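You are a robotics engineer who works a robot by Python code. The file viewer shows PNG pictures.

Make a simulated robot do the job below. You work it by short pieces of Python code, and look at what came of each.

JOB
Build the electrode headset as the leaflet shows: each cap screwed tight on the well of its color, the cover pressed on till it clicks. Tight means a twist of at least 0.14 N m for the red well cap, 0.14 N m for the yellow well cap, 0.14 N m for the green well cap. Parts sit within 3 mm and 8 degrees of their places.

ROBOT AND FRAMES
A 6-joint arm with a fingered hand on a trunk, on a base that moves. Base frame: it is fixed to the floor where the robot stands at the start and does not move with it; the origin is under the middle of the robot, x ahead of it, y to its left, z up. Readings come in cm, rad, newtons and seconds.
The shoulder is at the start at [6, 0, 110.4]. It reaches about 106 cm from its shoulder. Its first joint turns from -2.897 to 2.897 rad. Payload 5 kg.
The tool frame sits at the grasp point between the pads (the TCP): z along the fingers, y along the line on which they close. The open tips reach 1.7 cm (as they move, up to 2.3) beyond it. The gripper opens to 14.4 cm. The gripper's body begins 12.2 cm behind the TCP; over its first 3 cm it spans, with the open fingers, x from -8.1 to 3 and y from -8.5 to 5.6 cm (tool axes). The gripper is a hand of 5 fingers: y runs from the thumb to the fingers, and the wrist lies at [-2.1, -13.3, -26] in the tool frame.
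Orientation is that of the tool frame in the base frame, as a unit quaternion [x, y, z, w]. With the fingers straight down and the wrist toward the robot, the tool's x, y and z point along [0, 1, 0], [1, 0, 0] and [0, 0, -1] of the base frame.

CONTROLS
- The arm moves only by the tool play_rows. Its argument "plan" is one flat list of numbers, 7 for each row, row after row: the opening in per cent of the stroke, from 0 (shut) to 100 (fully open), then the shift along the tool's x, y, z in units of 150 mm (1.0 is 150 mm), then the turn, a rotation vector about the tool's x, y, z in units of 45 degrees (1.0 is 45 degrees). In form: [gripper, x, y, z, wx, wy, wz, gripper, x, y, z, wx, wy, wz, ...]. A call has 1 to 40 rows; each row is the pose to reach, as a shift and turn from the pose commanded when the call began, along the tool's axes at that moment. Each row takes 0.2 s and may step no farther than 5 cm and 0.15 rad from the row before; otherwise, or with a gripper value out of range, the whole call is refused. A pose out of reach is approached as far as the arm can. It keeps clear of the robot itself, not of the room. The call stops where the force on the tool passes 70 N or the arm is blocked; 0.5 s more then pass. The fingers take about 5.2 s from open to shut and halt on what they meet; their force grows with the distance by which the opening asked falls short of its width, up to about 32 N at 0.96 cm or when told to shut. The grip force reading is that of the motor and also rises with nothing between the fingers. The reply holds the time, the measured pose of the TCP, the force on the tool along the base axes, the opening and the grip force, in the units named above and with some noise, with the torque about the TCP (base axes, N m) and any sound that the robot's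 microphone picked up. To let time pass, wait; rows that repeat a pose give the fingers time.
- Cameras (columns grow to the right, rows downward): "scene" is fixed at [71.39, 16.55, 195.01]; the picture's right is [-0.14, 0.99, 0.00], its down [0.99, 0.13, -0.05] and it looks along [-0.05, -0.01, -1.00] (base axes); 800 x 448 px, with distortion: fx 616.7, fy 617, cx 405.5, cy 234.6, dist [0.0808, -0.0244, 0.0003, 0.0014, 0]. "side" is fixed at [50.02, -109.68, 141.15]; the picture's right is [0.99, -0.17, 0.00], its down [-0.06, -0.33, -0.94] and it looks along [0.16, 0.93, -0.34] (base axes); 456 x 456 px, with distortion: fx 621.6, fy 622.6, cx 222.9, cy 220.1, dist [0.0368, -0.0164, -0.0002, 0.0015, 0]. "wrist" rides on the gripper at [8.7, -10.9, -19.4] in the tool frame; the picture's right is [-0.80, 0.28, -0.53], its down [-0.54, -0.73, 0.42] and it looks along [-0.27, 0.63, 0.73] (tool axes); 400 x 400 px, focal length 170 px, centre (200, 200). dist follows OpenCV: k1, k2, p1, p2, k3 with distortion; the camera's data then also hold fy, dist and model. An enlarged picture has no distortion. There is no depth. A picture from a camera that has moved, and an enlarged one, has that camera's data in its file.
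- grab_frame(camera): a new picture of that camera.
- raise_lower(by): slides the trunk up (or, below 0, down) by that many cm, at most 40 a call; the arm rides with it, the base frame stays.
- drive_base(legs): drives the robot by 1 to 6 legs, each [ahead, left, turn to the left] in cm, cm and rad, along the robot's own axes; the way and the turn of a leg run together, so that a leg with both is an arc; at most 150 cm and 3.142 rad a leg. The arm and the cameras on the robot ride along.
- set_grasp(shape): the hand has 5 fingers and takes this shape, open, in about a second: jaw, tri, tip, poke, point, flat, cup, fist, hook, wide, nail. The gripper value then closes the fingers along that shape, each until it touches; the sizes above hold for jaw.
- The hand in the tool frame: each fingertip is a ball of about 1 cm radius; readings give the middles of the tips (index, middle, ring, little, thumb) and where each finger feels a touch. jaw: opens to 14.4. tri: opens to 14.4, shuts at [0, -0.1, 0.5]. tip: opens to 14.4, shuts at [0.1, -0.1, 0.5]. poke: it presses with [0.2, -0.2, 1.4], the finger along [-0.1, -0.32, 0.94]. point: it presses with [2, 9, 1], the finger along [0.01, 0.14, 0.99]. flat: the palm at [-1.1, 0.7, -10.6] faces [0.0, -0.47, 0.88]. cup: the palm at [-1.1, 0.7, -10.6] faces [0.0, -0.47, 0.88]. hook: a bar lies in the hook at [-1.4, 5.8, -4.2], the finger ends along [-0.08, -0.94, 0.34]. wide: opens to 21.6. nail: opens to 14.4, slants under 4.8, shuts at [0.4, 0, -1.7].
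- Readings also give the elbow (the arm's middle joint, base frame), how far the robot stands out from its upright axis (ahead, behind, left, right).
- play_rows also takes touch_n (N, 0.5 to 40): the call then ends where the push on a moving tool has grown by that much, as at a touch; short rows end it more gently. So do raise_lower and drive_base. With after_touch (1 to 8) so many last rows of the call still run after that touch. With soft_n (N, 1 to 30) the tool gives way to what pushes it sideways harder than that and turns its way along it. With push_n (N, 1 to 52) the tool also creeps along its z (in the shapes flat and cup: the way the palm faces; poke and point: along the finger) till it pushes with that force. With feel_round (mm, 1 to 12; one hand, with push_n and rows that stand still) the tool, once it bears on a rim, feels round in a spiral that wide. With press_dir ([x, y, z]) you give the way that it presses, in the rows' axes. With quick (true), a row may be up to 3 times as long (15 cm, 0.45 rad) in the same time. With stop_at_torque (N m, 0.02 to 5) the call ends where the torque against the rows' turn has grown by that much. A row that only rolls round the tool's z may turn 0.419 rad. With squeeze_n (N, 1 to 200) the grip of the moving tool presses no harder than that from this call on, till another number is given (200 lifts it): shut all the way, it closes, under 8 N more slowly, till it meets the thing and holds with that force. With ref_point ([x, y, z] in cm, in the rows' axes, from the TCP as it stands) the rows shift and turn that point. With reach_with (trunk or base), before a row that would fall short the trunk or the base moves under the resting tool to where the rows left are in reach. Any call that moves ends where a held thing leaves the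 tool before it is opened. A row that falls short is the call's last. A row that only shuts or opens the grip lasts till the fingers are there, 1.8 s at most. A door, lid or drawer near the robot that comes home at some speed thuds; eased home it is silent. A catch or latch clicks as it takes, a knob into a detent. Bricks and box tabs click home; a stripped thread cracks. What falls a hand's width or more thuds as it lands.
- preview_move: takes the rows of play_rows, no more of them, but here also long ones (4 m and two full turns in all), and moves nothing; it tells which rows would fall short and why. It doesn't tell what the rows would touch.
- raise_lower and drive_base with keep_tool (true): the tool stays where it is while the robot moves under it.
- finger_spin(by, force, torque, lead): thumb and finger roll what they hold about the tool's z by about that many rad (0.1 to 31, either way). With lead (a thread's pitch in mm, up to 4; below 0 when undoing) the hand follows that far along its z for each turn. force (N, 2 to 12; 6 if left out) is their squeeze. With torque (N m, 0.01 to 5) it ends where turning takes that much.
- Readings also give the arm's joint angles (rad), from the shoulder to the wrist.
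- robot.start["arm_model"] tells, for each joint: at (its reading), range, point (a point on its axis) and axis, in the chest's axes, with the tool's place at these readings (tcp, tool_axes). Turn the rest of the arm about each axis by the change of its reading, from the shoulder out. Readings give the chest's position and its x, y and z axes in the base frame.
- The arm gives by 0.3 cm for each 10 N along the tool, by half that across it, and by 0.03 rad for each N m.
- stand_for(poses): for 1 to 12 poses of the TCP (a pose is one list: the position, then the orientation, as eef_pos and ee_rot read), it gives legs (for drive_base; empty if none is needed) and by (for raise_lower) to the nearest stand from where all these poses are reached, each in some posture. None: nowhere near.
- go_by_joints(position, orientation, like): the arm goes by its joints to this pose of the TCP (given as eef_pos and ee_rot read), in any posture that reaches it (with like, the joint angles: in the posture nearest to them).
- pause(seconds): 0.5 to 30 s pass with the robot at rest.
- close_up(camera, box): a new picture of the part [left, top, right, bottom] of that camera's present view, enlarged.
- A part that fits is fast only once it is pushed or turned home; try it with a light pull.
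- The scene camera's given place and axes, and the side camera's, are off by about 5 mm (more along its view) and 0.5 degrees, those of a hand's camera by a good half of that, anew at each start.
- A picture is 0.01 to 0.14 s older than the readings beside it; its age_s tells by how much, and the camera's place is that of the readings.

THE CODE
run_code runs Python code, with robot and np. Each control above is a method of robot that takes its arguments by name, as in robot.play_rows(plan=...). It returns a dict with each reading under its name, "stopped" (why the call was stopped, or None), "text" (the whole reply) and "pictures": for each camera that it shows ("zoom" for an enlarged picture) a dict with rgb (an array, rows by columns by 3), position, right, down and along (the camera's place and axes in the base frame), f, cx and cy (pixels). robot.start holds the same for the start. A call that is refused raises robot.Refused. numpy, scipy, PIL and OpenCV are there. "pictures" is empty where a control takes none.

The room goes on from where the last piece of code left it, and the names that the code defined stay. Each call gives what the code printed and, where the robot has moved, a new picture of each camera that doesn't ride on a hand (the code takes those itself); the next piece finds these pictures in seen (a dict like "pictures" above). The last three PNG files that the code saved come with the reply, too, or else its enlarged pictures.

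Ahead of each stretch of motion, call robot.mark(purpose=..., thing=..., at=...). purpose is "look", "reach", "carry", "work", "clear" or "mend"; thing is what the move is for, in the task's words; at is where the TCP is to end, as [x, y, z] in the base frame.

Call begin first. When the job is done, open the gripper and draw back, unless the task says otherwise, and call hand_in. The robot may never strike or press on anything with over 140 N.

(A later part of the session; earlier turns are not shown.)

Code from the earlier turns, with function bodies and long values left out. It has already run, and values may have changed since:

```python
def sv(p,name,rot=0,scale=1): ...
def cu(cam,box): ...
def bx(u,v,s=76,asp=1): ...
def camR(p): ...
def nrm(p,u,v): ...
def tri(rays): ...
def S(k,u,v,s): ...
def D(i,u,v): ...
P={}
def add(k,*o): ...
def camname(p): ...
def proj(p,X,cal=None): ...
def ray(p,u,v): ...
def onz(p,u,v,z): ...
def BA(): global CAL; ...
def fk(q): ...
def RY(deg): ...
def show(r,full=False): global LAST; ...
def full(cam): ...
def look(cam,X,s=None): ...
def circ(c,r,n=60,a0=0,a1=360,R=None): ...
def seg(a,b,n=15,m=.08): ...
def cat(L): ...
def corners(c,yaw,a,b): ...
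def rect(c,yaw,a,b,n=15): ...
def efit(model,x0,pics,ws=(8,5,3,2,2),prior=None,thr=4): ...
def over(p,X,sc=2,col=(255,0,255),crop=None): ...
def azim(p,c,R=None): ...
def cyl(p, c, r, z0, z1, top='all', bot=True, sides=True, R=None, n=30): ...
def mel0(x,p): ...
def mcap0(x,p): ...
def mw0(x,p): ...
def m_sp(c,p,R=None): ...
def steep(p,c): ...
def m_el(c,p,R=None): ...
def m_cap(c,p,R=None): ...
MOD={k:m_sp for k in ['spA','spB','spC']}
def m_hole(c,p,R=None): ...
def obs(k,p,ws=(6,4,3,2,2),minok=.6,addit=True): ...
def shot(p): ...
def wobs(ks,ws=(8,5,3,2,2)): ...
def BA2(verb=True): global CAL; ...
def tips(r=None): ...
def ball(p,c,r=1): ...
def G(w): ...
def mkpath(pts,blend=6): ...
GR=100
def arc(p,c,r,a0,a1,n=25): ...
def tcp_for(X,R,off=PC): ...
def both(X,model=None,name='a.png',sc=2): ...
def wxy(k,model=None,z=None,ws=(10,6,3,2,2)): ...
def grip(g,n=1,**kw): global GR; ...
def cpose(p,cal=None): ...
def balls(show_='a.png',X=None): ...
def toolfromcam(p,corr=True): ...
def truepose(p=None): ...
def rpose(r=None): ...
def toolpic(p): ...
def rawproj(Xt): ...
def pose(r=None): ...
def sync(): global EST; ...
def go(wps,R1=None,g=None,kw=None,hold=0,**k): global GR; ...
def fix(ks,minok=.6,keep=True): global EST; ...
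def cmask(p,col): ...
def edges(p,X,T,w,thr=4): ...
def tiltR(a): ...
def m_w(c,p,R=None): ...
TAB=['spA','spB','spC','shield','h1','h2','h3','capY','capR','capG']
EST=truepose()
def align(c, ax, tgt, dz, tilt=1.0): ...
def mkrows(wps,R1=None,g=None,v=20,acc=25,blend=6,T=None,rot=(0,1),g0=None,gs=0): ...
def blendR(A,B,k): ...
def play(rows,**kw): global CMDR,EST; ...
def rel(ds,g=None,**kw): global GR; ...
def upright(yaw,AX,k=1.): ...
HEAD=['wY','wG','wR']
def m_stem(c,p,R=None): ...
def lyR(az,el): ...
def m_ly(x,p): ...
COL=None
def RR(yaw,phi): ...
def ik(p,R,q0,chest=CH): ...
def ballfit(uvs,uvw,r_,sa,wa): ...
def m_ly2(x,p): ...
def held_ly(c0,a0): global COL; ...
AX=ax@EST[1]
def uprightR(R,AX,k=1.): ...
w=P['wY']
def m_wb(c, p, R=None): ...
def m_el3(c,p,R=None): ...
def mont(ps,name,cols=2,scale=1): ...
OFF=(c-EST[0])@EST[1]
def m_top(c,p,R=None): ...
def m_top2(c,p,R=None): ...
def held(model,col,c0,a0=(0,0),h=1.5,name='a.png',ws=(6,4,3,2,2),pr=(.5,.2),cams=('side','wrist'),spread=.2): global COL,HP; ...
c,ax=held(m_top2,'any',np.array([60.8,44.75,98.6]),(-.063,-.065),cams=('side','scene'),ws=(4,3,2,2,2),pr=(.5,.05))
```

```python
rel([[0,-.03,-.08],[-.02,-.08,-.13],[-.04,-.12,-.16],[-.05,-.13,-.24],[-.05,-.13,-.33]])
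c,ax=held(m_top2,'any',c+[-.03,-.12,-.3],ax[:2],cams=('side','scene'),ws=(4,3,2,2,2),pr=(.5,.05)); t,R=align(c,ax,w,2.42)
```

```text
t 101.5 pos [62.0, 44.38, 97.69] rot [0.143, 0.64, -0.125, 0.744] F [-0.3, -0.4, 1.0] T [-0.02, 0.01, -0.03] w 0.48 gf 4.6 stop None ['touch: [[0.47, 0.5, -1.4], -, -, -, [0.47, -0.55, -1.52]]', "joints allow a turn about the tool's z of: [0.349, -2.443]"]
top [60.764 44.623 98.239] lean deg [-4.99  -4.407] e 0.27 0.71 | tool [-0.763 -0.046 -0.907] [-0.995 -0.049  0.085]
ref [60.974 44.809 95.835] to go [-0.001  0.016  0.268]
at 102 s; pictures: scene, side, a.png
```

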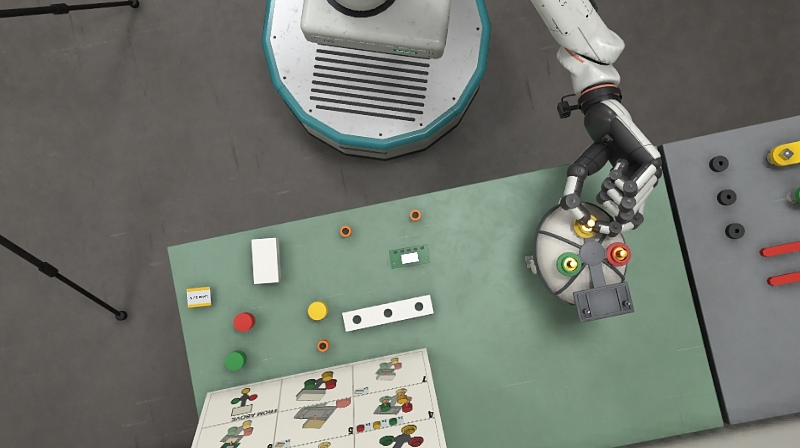

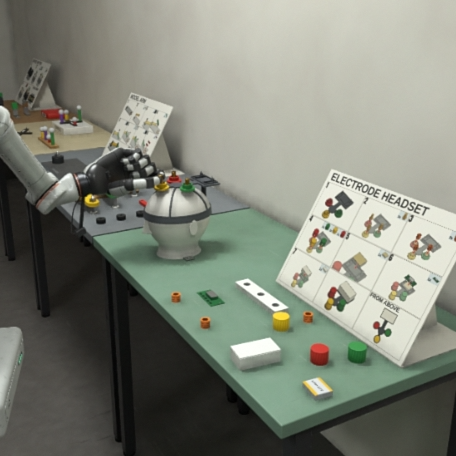

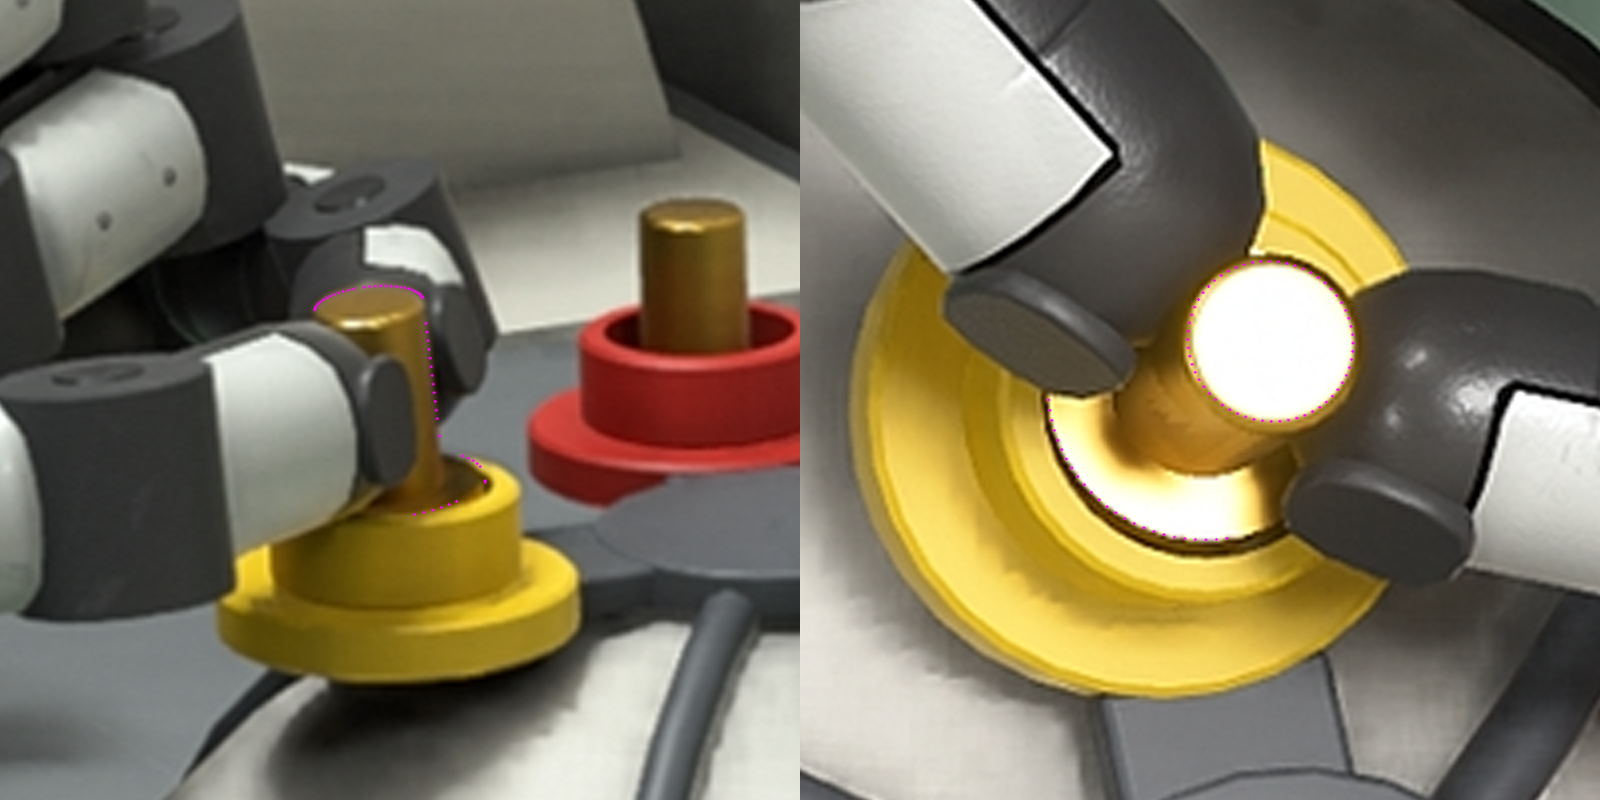

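```python
d=np.array([.06,.07,0])
rel([d,d,d],[0,0,G(2.4)])
robot.mark(purpose='clear',thing='electrode',at=(EST[0]+[-2,0,6]).tolist())
c,ax=held(lambda c,p,R: circ(c-[0,0,.03],.53,R=R) if camname(p)=='scene' else m_stem(c,p,R),'any',w+[0,0,1.38],h=.8,cams=('side','scene'),pr=(.5,.03)); print(c-w)
```

```text
t 103.6 pos [62.04, 44.38, 97.72] rot [0.143, 0.64, -0.125, 0.744] F [-0.4, -0.4, -0.1] T [0.01, 0.01, 0.01] w 2.41 gf 0.1 stop None ['mean force: [-0.11, 0.2, -0.03]', "joints allow a turn about the tool's z of: [0.349, -2.443]"]
top [60.954 44.743 97.549] lean deg [-0.494  1.833] e 0.3 0.88 | tool [-0.061  0.011 -0.901] [-0.99   0.082  0.117]
[-0.019 -0.082  1.446]
at 104 s; pictures: scene, side, a.png
```

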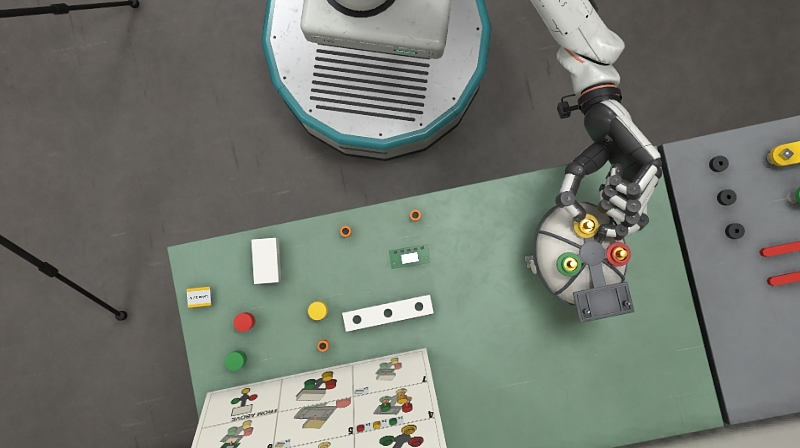

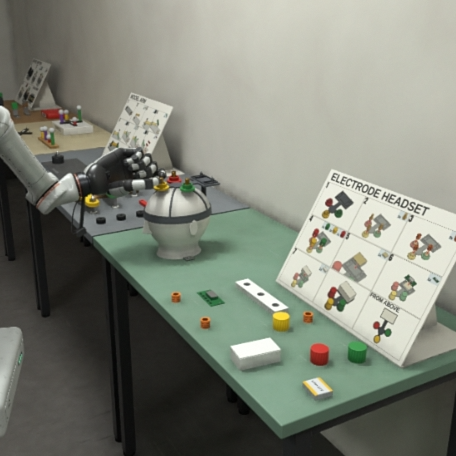

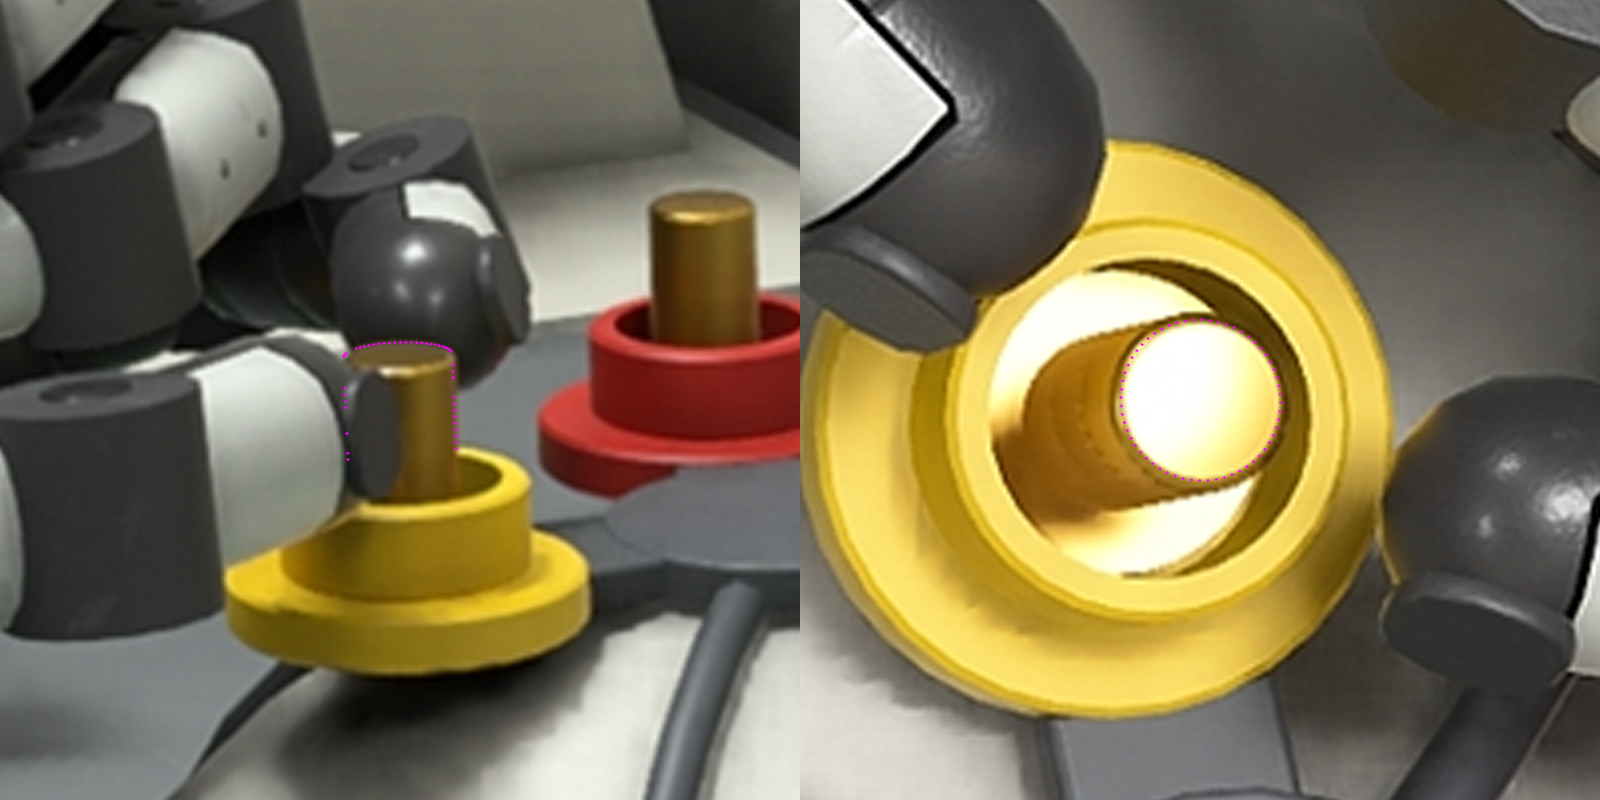

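```python
sync(); p0=EST[0]
go([p0+[0,0,3],p0+[0,-1.5,6]],None,G(5),v=12,acc=20,blend=2,g0=GR,gs=1.5,kw=dict(squeeze_n=200))
SPG=np.array([0,.18,-.08])
sp=P['spA']; R=RY(10); tgt=tcp_for(sp,R,SPG)
robot.mark(purpose='reach',thing='spring',at=tgt.tolist())
show(robot.set_grasp(shape='tri'))
go([np.array([63,28,104]),tgt+[0,0,16],tgt+[0,0,2.8]],R,G(3.0),v=16,acc=18,blend=9,rot=(0,.8),T=5.4); print(LAST['fingertips'],LAST['joint angles'])
print(obs('spA',look('side',sp),addit=False))
fix(TAB,minok=.5); print((sp-EST[0])@EST[1])
ps=both(sp-[0,0,.5],lambda p:m_sp(sp,p))
# where the three stems stand
ST={}
for k in HEAD:
    c,ax=held(lambda c,p,R: cat([circ(c-[0,0,.03],.53)]) if camname(p)=='scene' else m_stem(c,p,R),'any',P[k]+[0,0,1.4],h=.8,cams=('side','scene'),pr=(.5,1e-4),name='b.png',spread=.08); ST[k]=c; print(k,c-P[k])
```

```text
t 105.1 pos [61.93, 42.83, 103.62] rot [0.143, 0.641, -0.124, 0.744] F [-0.2, 0.4, -0.1] T [0.01, 0.02, -0.03] w 4.99 gf 0.1 stop None ["joints allow a turn about the tool's z of: [0.349, -2.269]"]
t 106.0 pos [61.94, 42.84, 103.6] rot [0.144, 0.641, -0.123, 0.744] F [0.5, -0.2, 0.4] T [-0.01, -0.02, 0.03] w 13.48 gf 0.0 stop None []
t 111.9 pos [61.18, 17.32, 80.51] rot [0.644, 0.765, 0.001, 0.0] F [-0.3, 0.1, -1.1] T [0.02, 0.03, 0.0] w 3.04 gf 0.1 stop None ["joints allow a turn about the tool's z of: [0.0, 0.0]"]
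[[1.22, 2.44, 0.59], [-1.19, 2.53, 0.58], [-3.46, -1.08, -7.91], [-5.25, -1.2, -8.81], [-0.01, -2.59, 0.38]] [-0.363, -0.124, 0.0, 2.281, -0.431, 0.419, 0.354]
('spA', 'side', [-0.01, -0.01], 0.13, 0.98, True)
fix {'spA': 0.2, 'h3': 0.2} bad [('spB', 0.17, 0.07), ('spC', 0.08, 0.03), ('shield', 0.66, 0.4), ('h1', 0.31, 0.3), ('h2', 0.14, 0.08), ('capY', 0.0, 0.01), ('capR', nan, 0.0), ('capG', 0.31, 0.09)] 
   true [61.158 17.34  80.494] -plan [-0.162  0.011 -0.078] -read [-0.022  0.02  -0.016] -cam [-0.078 -0.027  0.069] drot [ 2.446 -2.31  -3.364]
[-0.041  0.331  2.642]
top [60.959 44.735 97.531] lean deg [-0. -0.] e 0.3 0.93 | tool [ 27.051   4.531 -16.986] [ 0.001  0.002 -1.   ]
wY [-0.014 -0.089  1.428]
top [67.452 42.931 97.528] lean deg [-0. -0.] e 0.25 0.97 | tool [ 24.163  10.619 -16.972] [ 0.001  0.002 -1.   ]
wG [-0.027  0.044  1.424]
top [64.76  50.361 97.515] lean deg [-0. -0.] e 0.28 0.97 | tool [ 31.944   9.238 -16.951] [ 0.001  0.002 -1.   ]
wR [-0.062 -0.053  1.411]
at 112 s; pictures: scene, side, a.png, b.png
```

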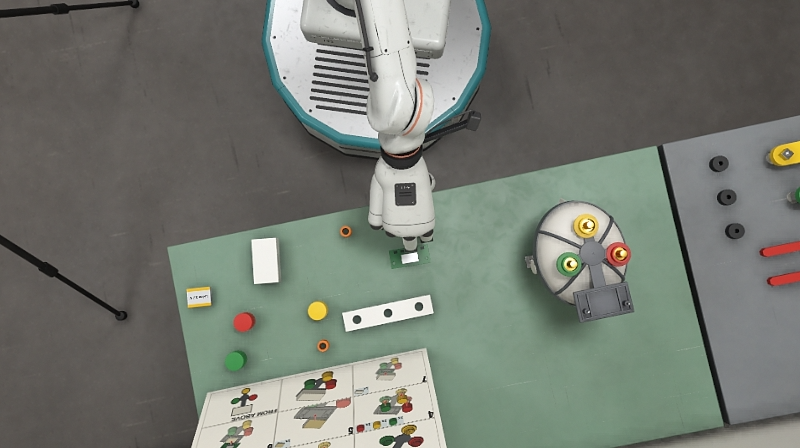

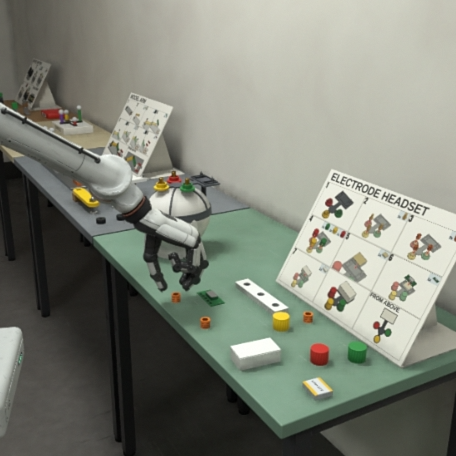

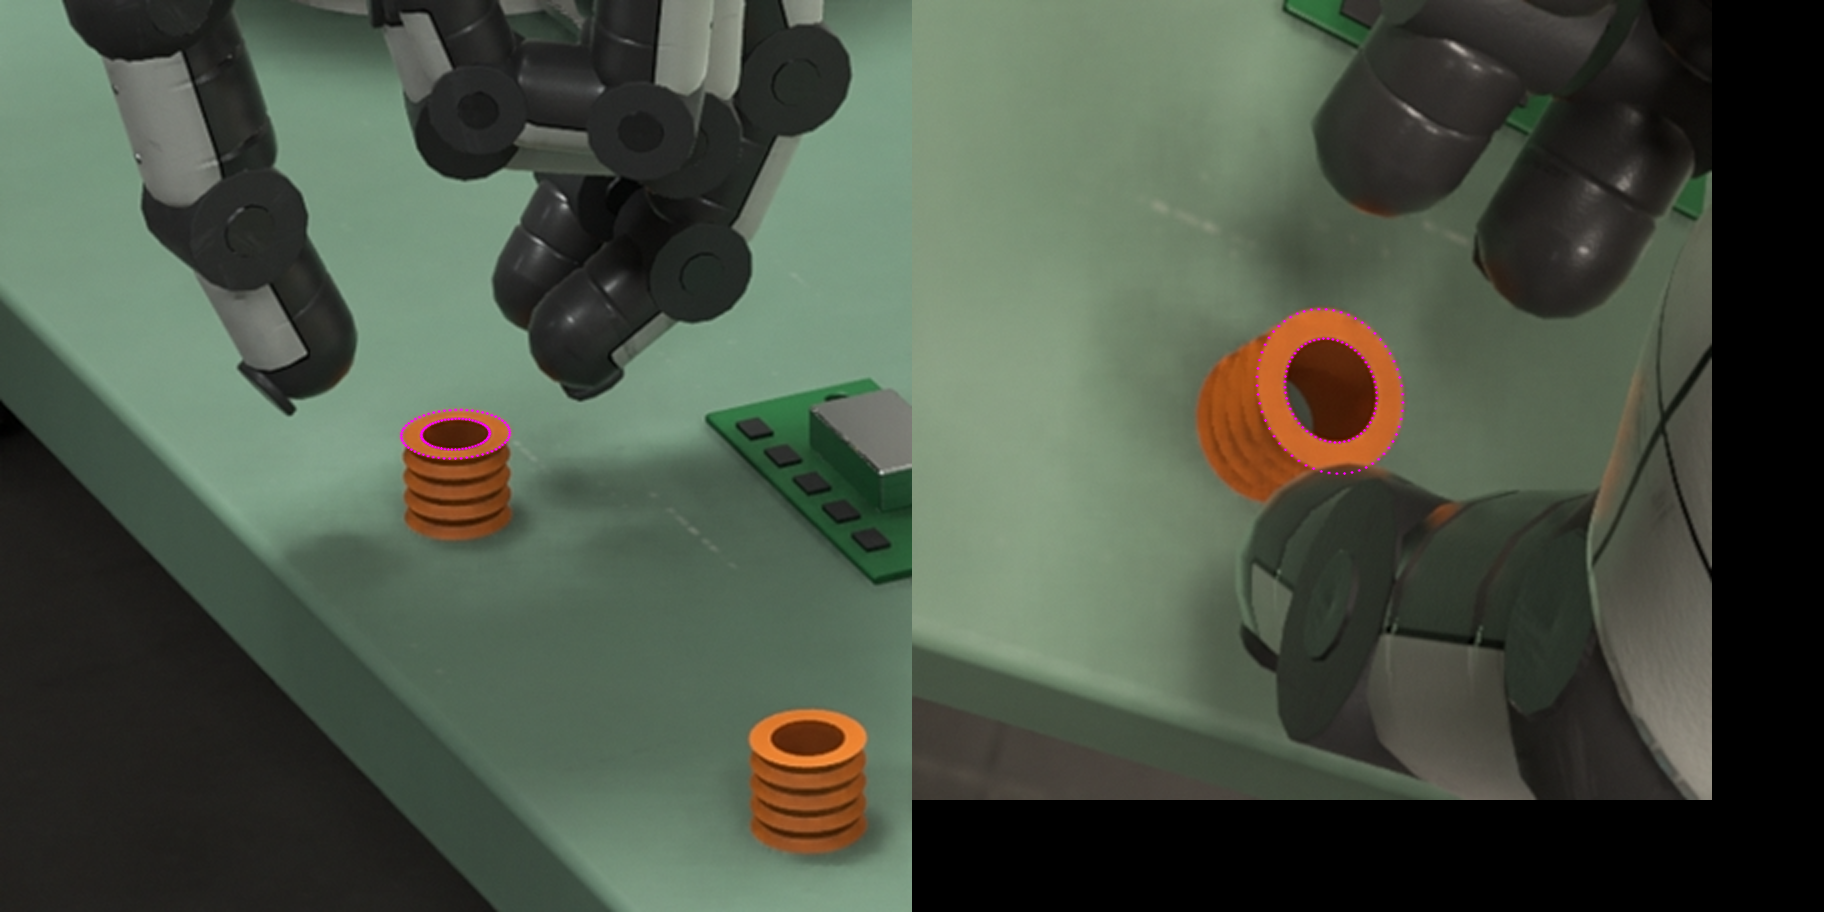

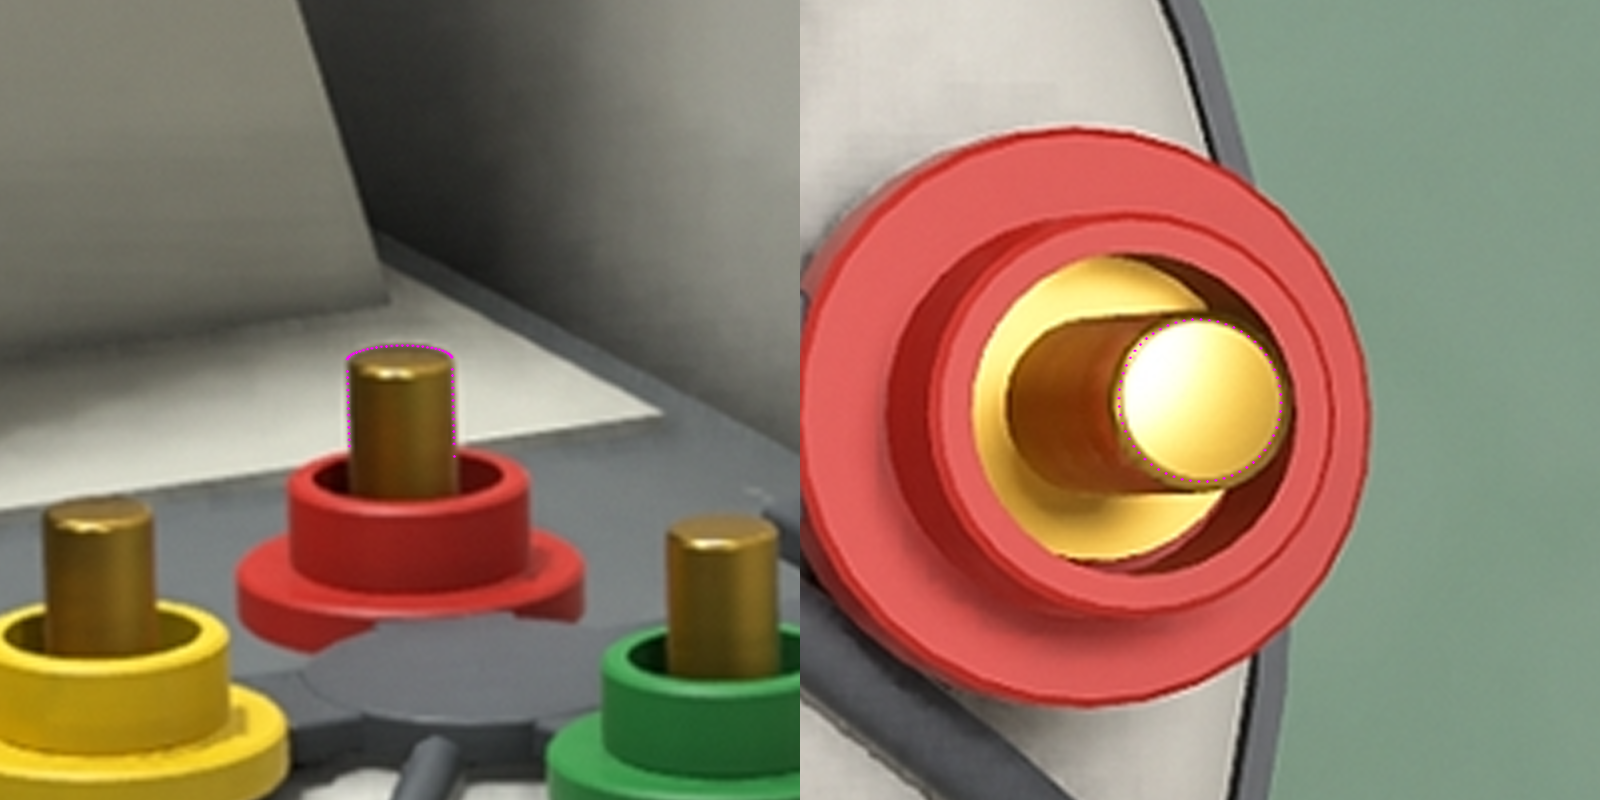

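```python
def m_sp3(c,p,R=None):
    R=np.eye(3) if R is None else R; ez=R[:,2]; a=azim(p,c,R)
    L=[circ(c,1.022,R=R),circ(c,.645,R=R),circ(c-SPH*ez,1.022,30,a-80,a+85,R)]
    return cat(L)
SPH=1.72
def take(k,off,g,sq,lm,tol=.22,model=None,col=None,h=.8):
    X=P[k]; tgt=tcp_for(X,EST[1],off); d=tgt-EST[0]; tgt[:2]-=np.clip(.25*d[:2],-.1,.1)
    go([tgt+[0,0,-d[2]*.55],tgt],None,G(g),v=4,acc=6,blend=.8)
    fix(lm,minok=.45); e=(X-EST[0])@EST[1]-off; print('err',e,LAST['fingertips'])
    if np.linalg.norm(e[:2])<tol and abs(e[2])<.25:
        rel([[0,0,0]],0,squeeze_n=sq); print(LAST['fingertips'])
        if k in TAB: TAB.remove(k)
        return held(model,col,X,h=h)
    both(X-[0,0,.5],lambda p:MOD[k](X,p)); return None,None
import warnings; warnings.filterwarnings('ignore')
c,ax=take('spA',SPG,2.6,4,['spA','h3','h2','shield','board'],model=m_sp3,col='orange')
```

```text
t 113.6 pos [61.3, 17.41, 77.95] rot [0.644, 0.765, 0.002, 0.0] F [-0.6, 0.3, 0.8] T [0.01, -0.01, 0.01] w 2.46 gf 0.1 stop None ["joints allow a turn about the tool's z of: [0.0, 0.0]"]
fix {'spA': 0.1, 'h3': 0.1} bad [('h2', 0.27, 0.13), ('shield', nan, 0.0), ('board', 0.16, 0.35)] 
   true [61.263 17.436 77.93 ] -plan [-0.017  0.103  0.158] -read [-0.037  0.026 -0.02 ] -cam [-0.011 -0.024  0.029] drot [-0.754 -1.371  0.88 ]
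err [-0.114  0.038  0.159] [[1.25, 2.3, 0.51], [-1.16, 2.28, 0.62], [-3.46, -1.08, -7.91], [-5.25, -1.2, -8.81], [-0.04, -2.34, 0.46]]
t 114.9 pos [61.31, 17.4, 77.98] rot [0.644, 0.765, 0.002, 0.0] F [-1.2, 0.6, 0.7] T [-0.02, 0.02, -0.01] w 0.99 gf 4.1 stop None ['mean force: [-0.13, -0.17, -0.08]', 'touch: [[0.63, 0.94, 0.57], [-0.72, 0.84, 0.62], -, -, [-0.12, -0.77, 0.47]]', "joints allow a turn about the tool's z of: [0.0, 0.0]"]
[[1.28, 1.42, 0.64], [-1.2, 1.62, 0.69], [-3.53, -1.01, -8.41], [-5.09, -1.12, -9.27], [0.02, -1.71, 0.38]]
top [61.527 17.46  77.862] lean deg [1.002 0.703] e 0.27 0.76 | tool [-0.021  0.264  0.069] [ 0.01   0.023 -1.   ]
at 115 s; pictures: scene, side, a.png
```

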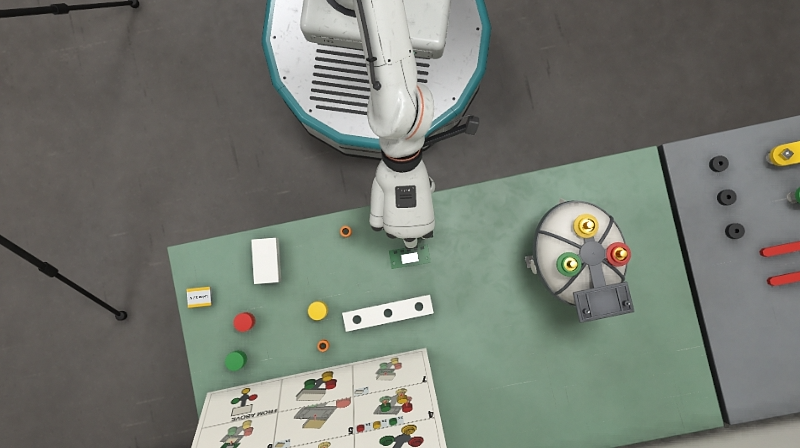

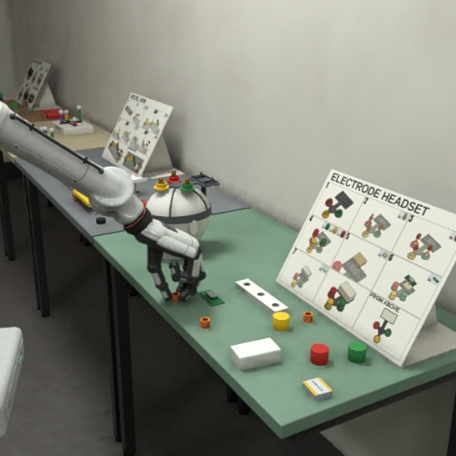

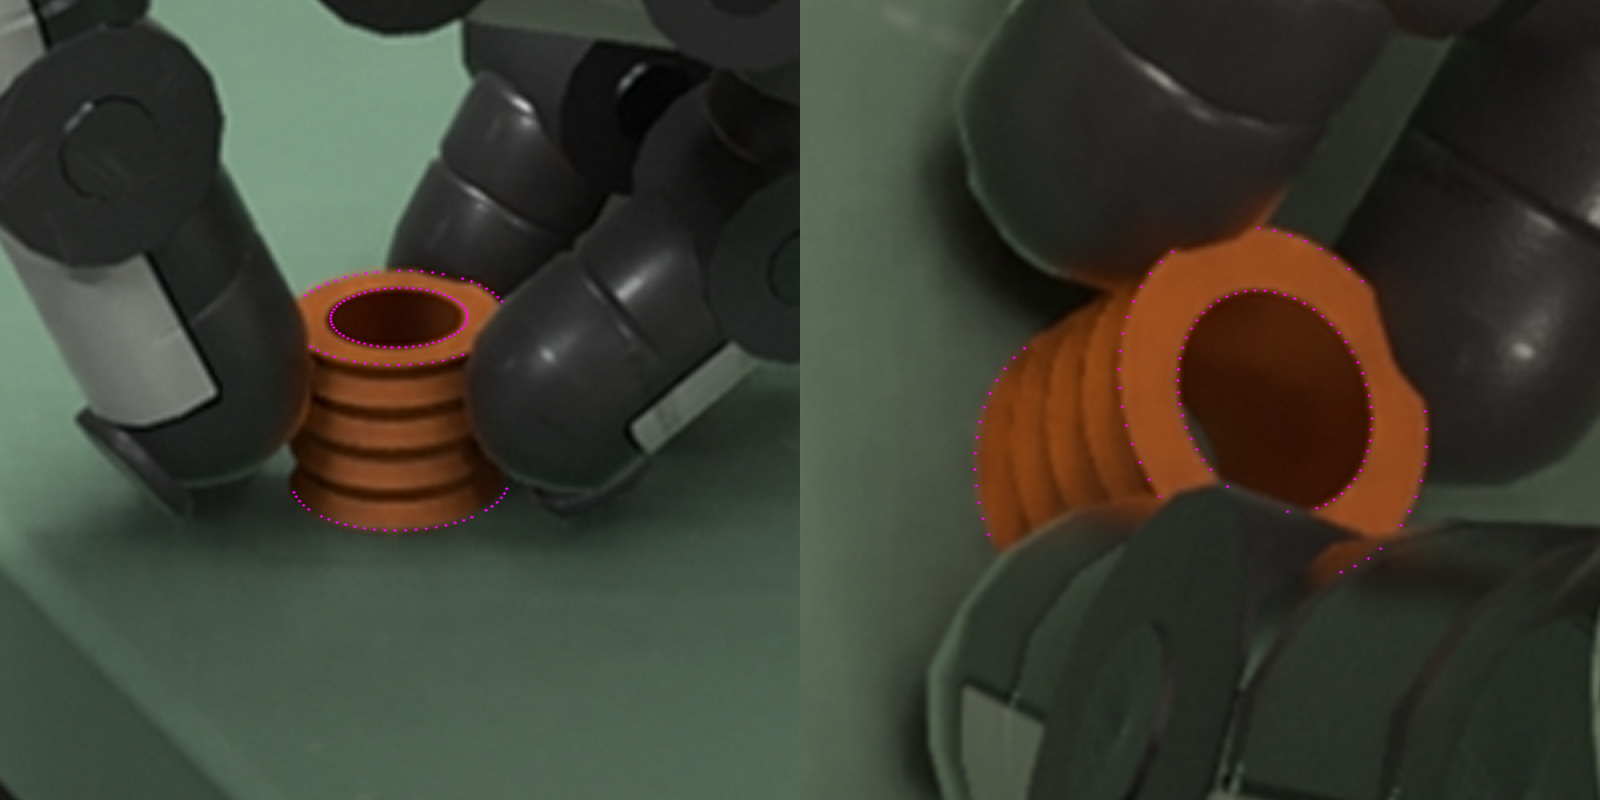

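```python
def carry(c,ax,top,thing,end,yaw=20,mid=(66,28,105),lift=13):
    global OFF,AX
    OFF=(c-EST[0])@EST[1]; AX=ax@EST[1]; R=upright(yaw,AX); hov=tcp_for(top,R,OFF); p0=EST[0]
    robot.mark(purpose='carry',thing=thing,at=(hov-[0,0,end]).tolist())
    go([p0+[0,0,lift],np.array(mid,float),hov+[0,0,5.5],hov],R,v=24,acc=26,blend=10,rot=(.1,.85))
def chk(model,col,tgt,dz,h=.8,**k):
    global OFF,AX,c,ax
    fix(HEAD+TAB,minok=.35); a=EST[1]@AX; c,ax=held(model,col,EST[0]+EST[1]@OFF,a[:2],h=h,**k); OFF=(c-EST[0])@EST[1]; AX=ax@EST[1]
    d=tgt-(c-ax*dz); print('TO GO',d); return d
st=ST['wR']
carry(c,ax,st+[0,0,SPH+1.0],'spring',2.9,mid=(62,29,105),lift=19)
d=chk(m_sp3,'orange',st,SPH)
```

```text
t 118.7 pos [64.81, 50.36, 100.33] rot [0.573, 0.819, 0.011, 0.001] F [0.2, -0.3, 0.8] T [0.01, 0.01, -0.03] w 0.97 gf 3.8 stop None ['touch: [[0.57, 0.92, 0.56], [-0.71, 0.91, 0.57], -, -, [-0.08, -0.92, 0.48]]', "joints allow a turn about the tool's z of: [0.873, -1.571]"]
fix {'wY': 0.1, 'wR': 0.1, 'spC': 0.1, 'shield': 0.2, 'h1': 0.1, 'h2': 0.1, 'h3': 0.0, 'capY': 0.1, 'capR': 0.1, 'capG': 0.1} bad [('wG', 0.22, 0.25)] 
   true [ 64.686  50.395 100.245] -plan [ 0.183  0.106 -0.054] -read [-0.124  0.035 -0.085] -cam [-0.09  -0.055 -0.038] drot [-2.276  7.349  3.181]
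top [ 64.889  50.411 100.15 ] lean deg [-1.101 -1.113] e 0.2 0.72 | tool [-0.056  0.193  0.098] [-0.002 -0.007 -1.   ]
TO GO [-0.161 -0.083 -0.915]
at 119 s; pictures: scene, side, a.png
```

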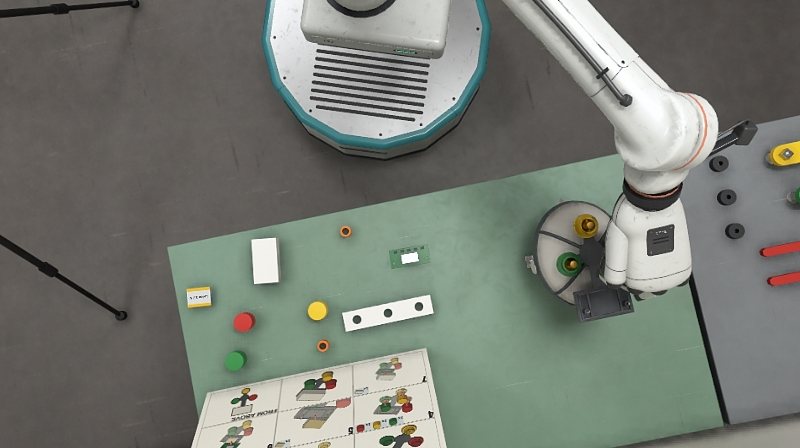

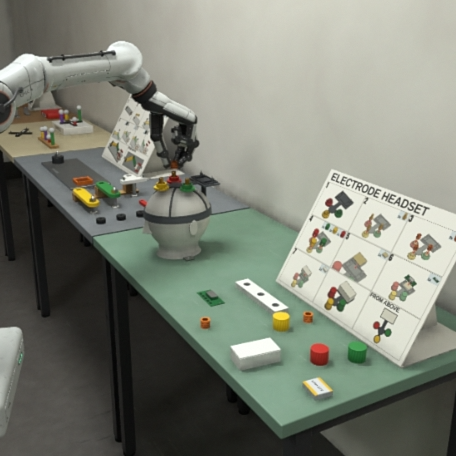

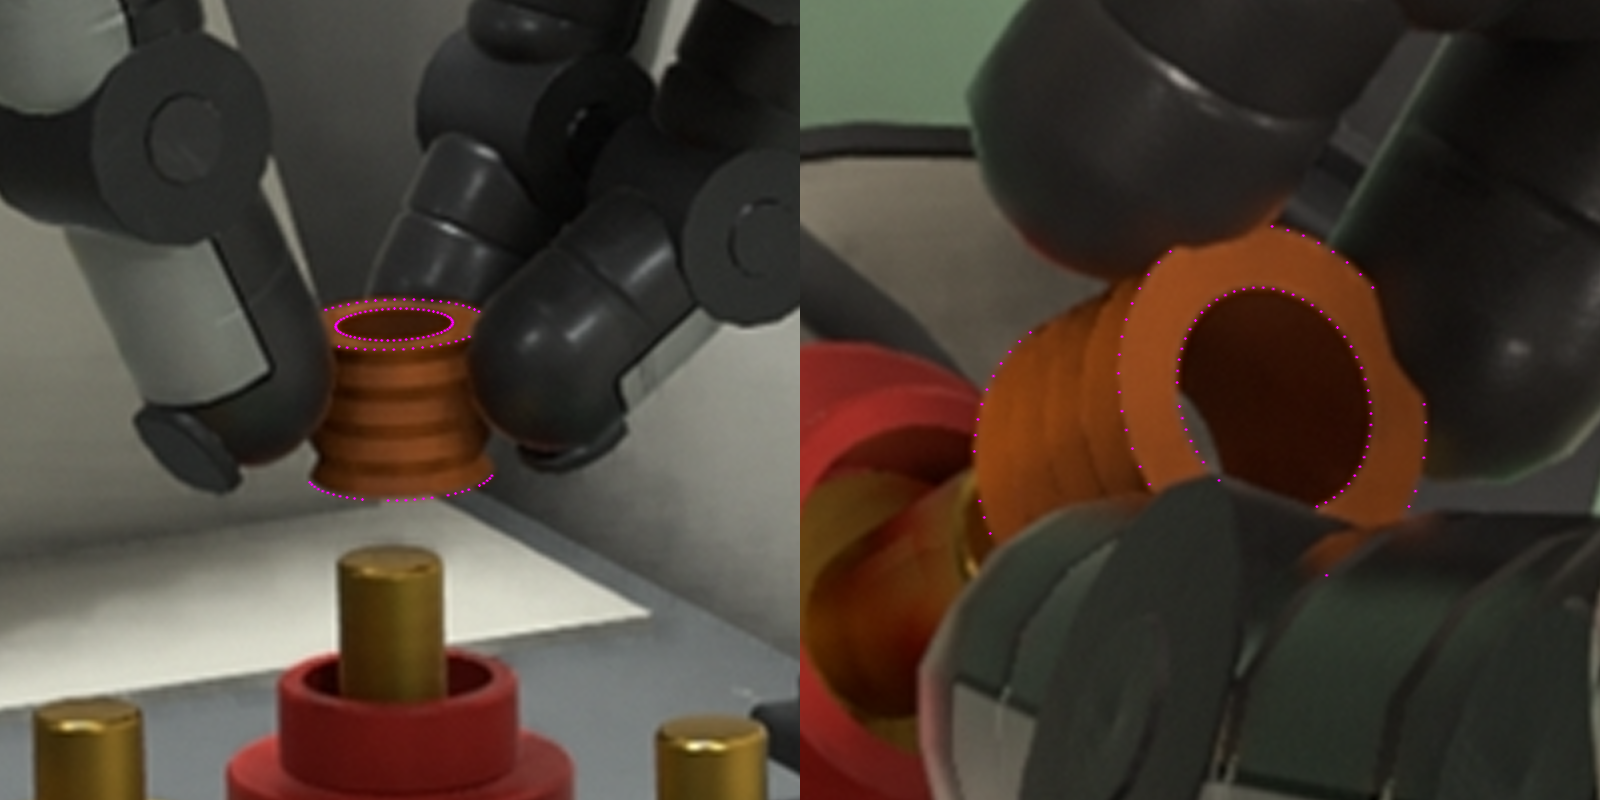

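```python
def nudge(d,gap,k=.7):
    l=np.r_[d[:2]*k,0]; dz=d[2]+gap; n=max(3,int(abs(dz)/.3)+2); t=np.arange(1,n+1)/n
    return rel([l*min(1,1.6*a)+[0,0,dz*(3*a*a-2*a**3)] for a in t])
nudge(d,.22); d=chk(m_sp3,'orange',st,SPH)
```

```text
t 120.0 pos [64.67, 50.21, 99.41] rot [0.573, 0.819, 0.011, 0.001] F [0.0, 0.2, -0.7] T [0.01, 0.01, 0.0] w 0.97 gf 3.9 stop None ['touch: [[0.63, 0.84, 0.63], [-0.69, 0.9, 0.62], -, -, [-0.09, -0.93, 0.52]]', "joints allow a turn about the tool's z of: [1.047, -1.571]"]
fix {'wY': 0.0, 'wR': 0.2, 'spC': 0.0, 'shield': 0.2, 'h1': 0.0, 'h2': 0.1, 'h3': 0.2, 'capY': 0.2, 'capR': 0.1, 'capG': 0.3} bad [('wG', 0.13, 0.16)] 
   true [64.393 50.264 99.365] -plan [-0.18  -0.073 -0.185] -read [-0.277  0.054 -0.045] -cam [-0.097 -0.137  0.001] drot [-0.077 -0.005  0.089]
top [64.584 50.282 99.283] lean deg [-1.276 -1.354] e 0.19 0.71 | tool [-0.05   0.184  0.085] [-0.005 -0.011 -1.   ]
TO GO [ 0.138  0.039 -0.048]
at 120 s; pictures: scene, side, a.png
```

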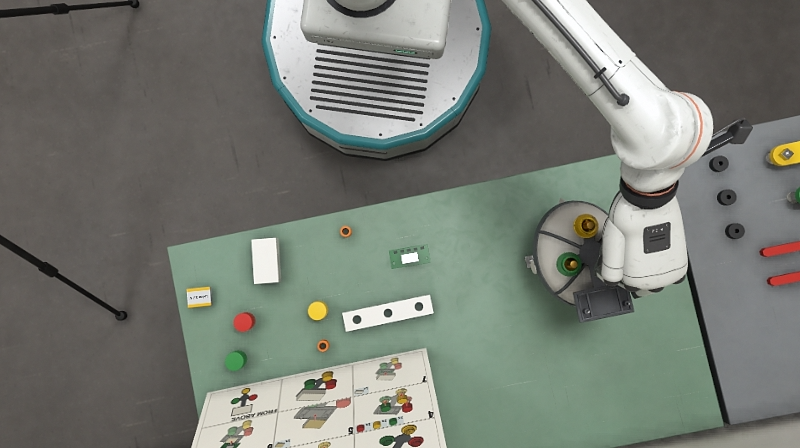

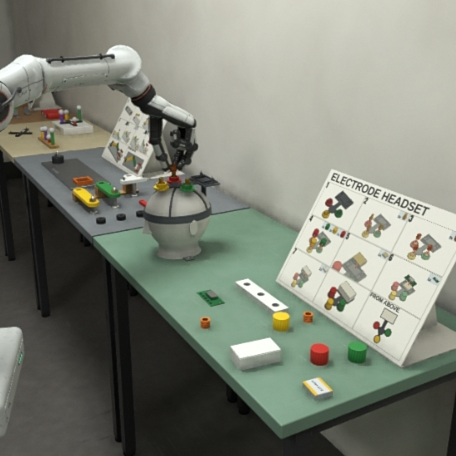

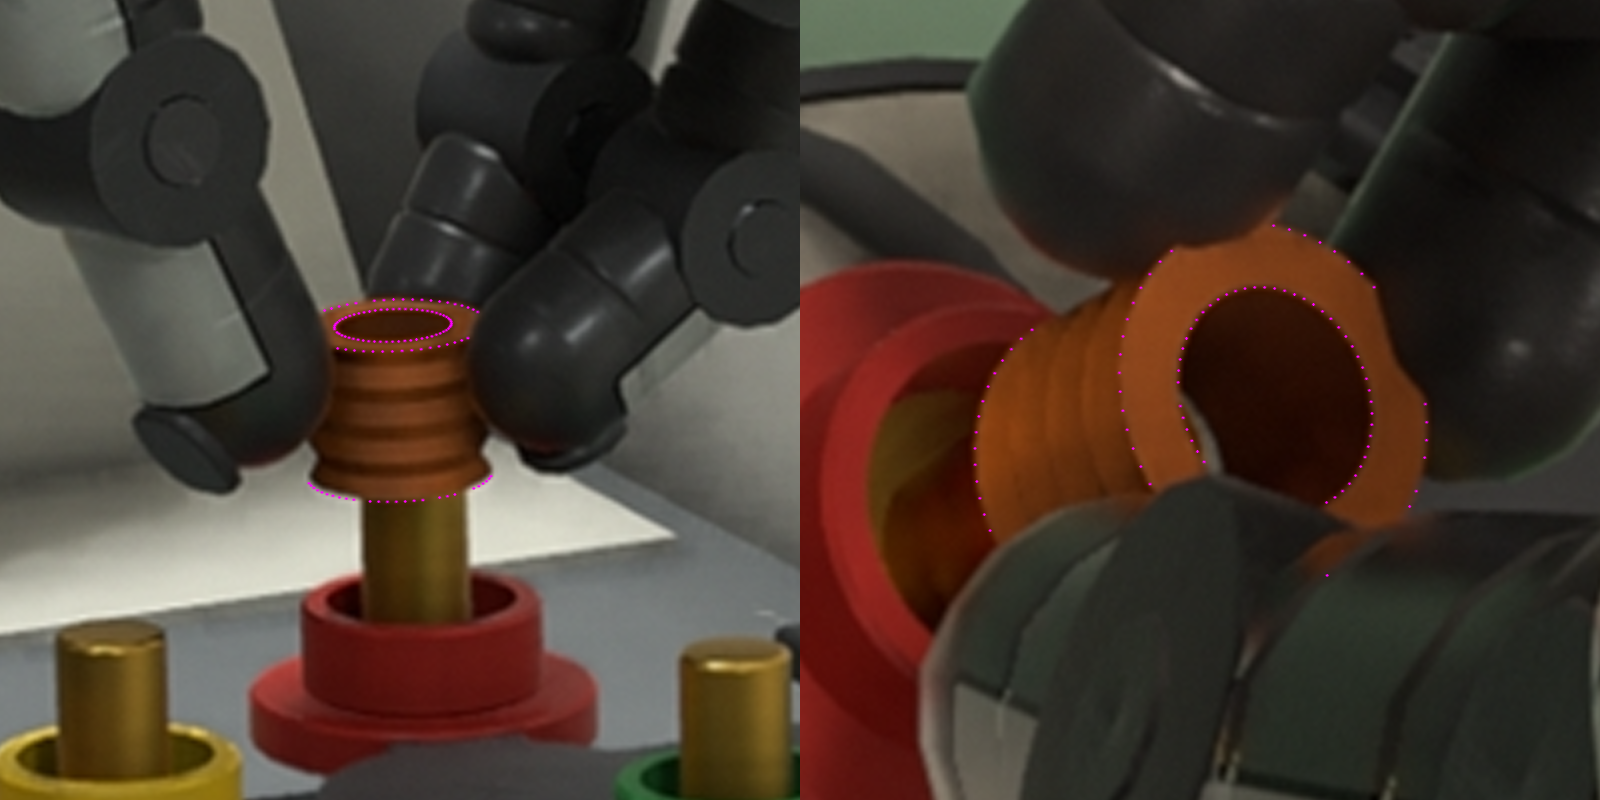

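```python
l=np.r_[d[:2]*.85,0]
rel([l*.5,l,l+[0,0,-.08],l+[0,0,-.2],l+[0,0,-.35]]); d=chk(m_sp3,'orange',st,SPH)
```

```text
t 121.3 pos [64.59, 50.12, 99.33] rot [0.572, 0.82, 0.011, 0.001] F [0.1, 1.0, 0.4] T [0.02, -0.01, -0.04] w 0.96 gf 3.5 stop None ['touch: [[0.62, 0.87, 0.51], [-0.64, 0.84, 0.64], -, -, [-0.06, -0.84, 0.54]]', "joints allow a turn about the tool's z of: [1.047, -1.571]"]
fix {'wY': 0.1, 'wR': 0.1, 'spC': 0.1, 'shield': 0.3, 'h1': 0.1, 'h2': 0.1, 'h3': 0.2, 'capY': 0.1, 'capR': 0.1, 'capG': 0.2} bad [('wG', 0.15, 0.17)] 
   true [64.525 50.163 99.202] -plan [ 0.014 -0.134  0.187] -read [-0.065  0.043 -0.128] -cam [-0.096 -0.117 -0.029] drot [ 0.195 -0.745  0.109]
top [64.717 50.177 99.128] lean deg [-1.055 -2.19 ] e 0.17 0.72 | tool [-0.054  0.185  0.078] [-0.02  -0.012 -1.   ]
TO GO [0.011 0.118 0.106]
at 121 s; pictures: scene, side, a.png
```

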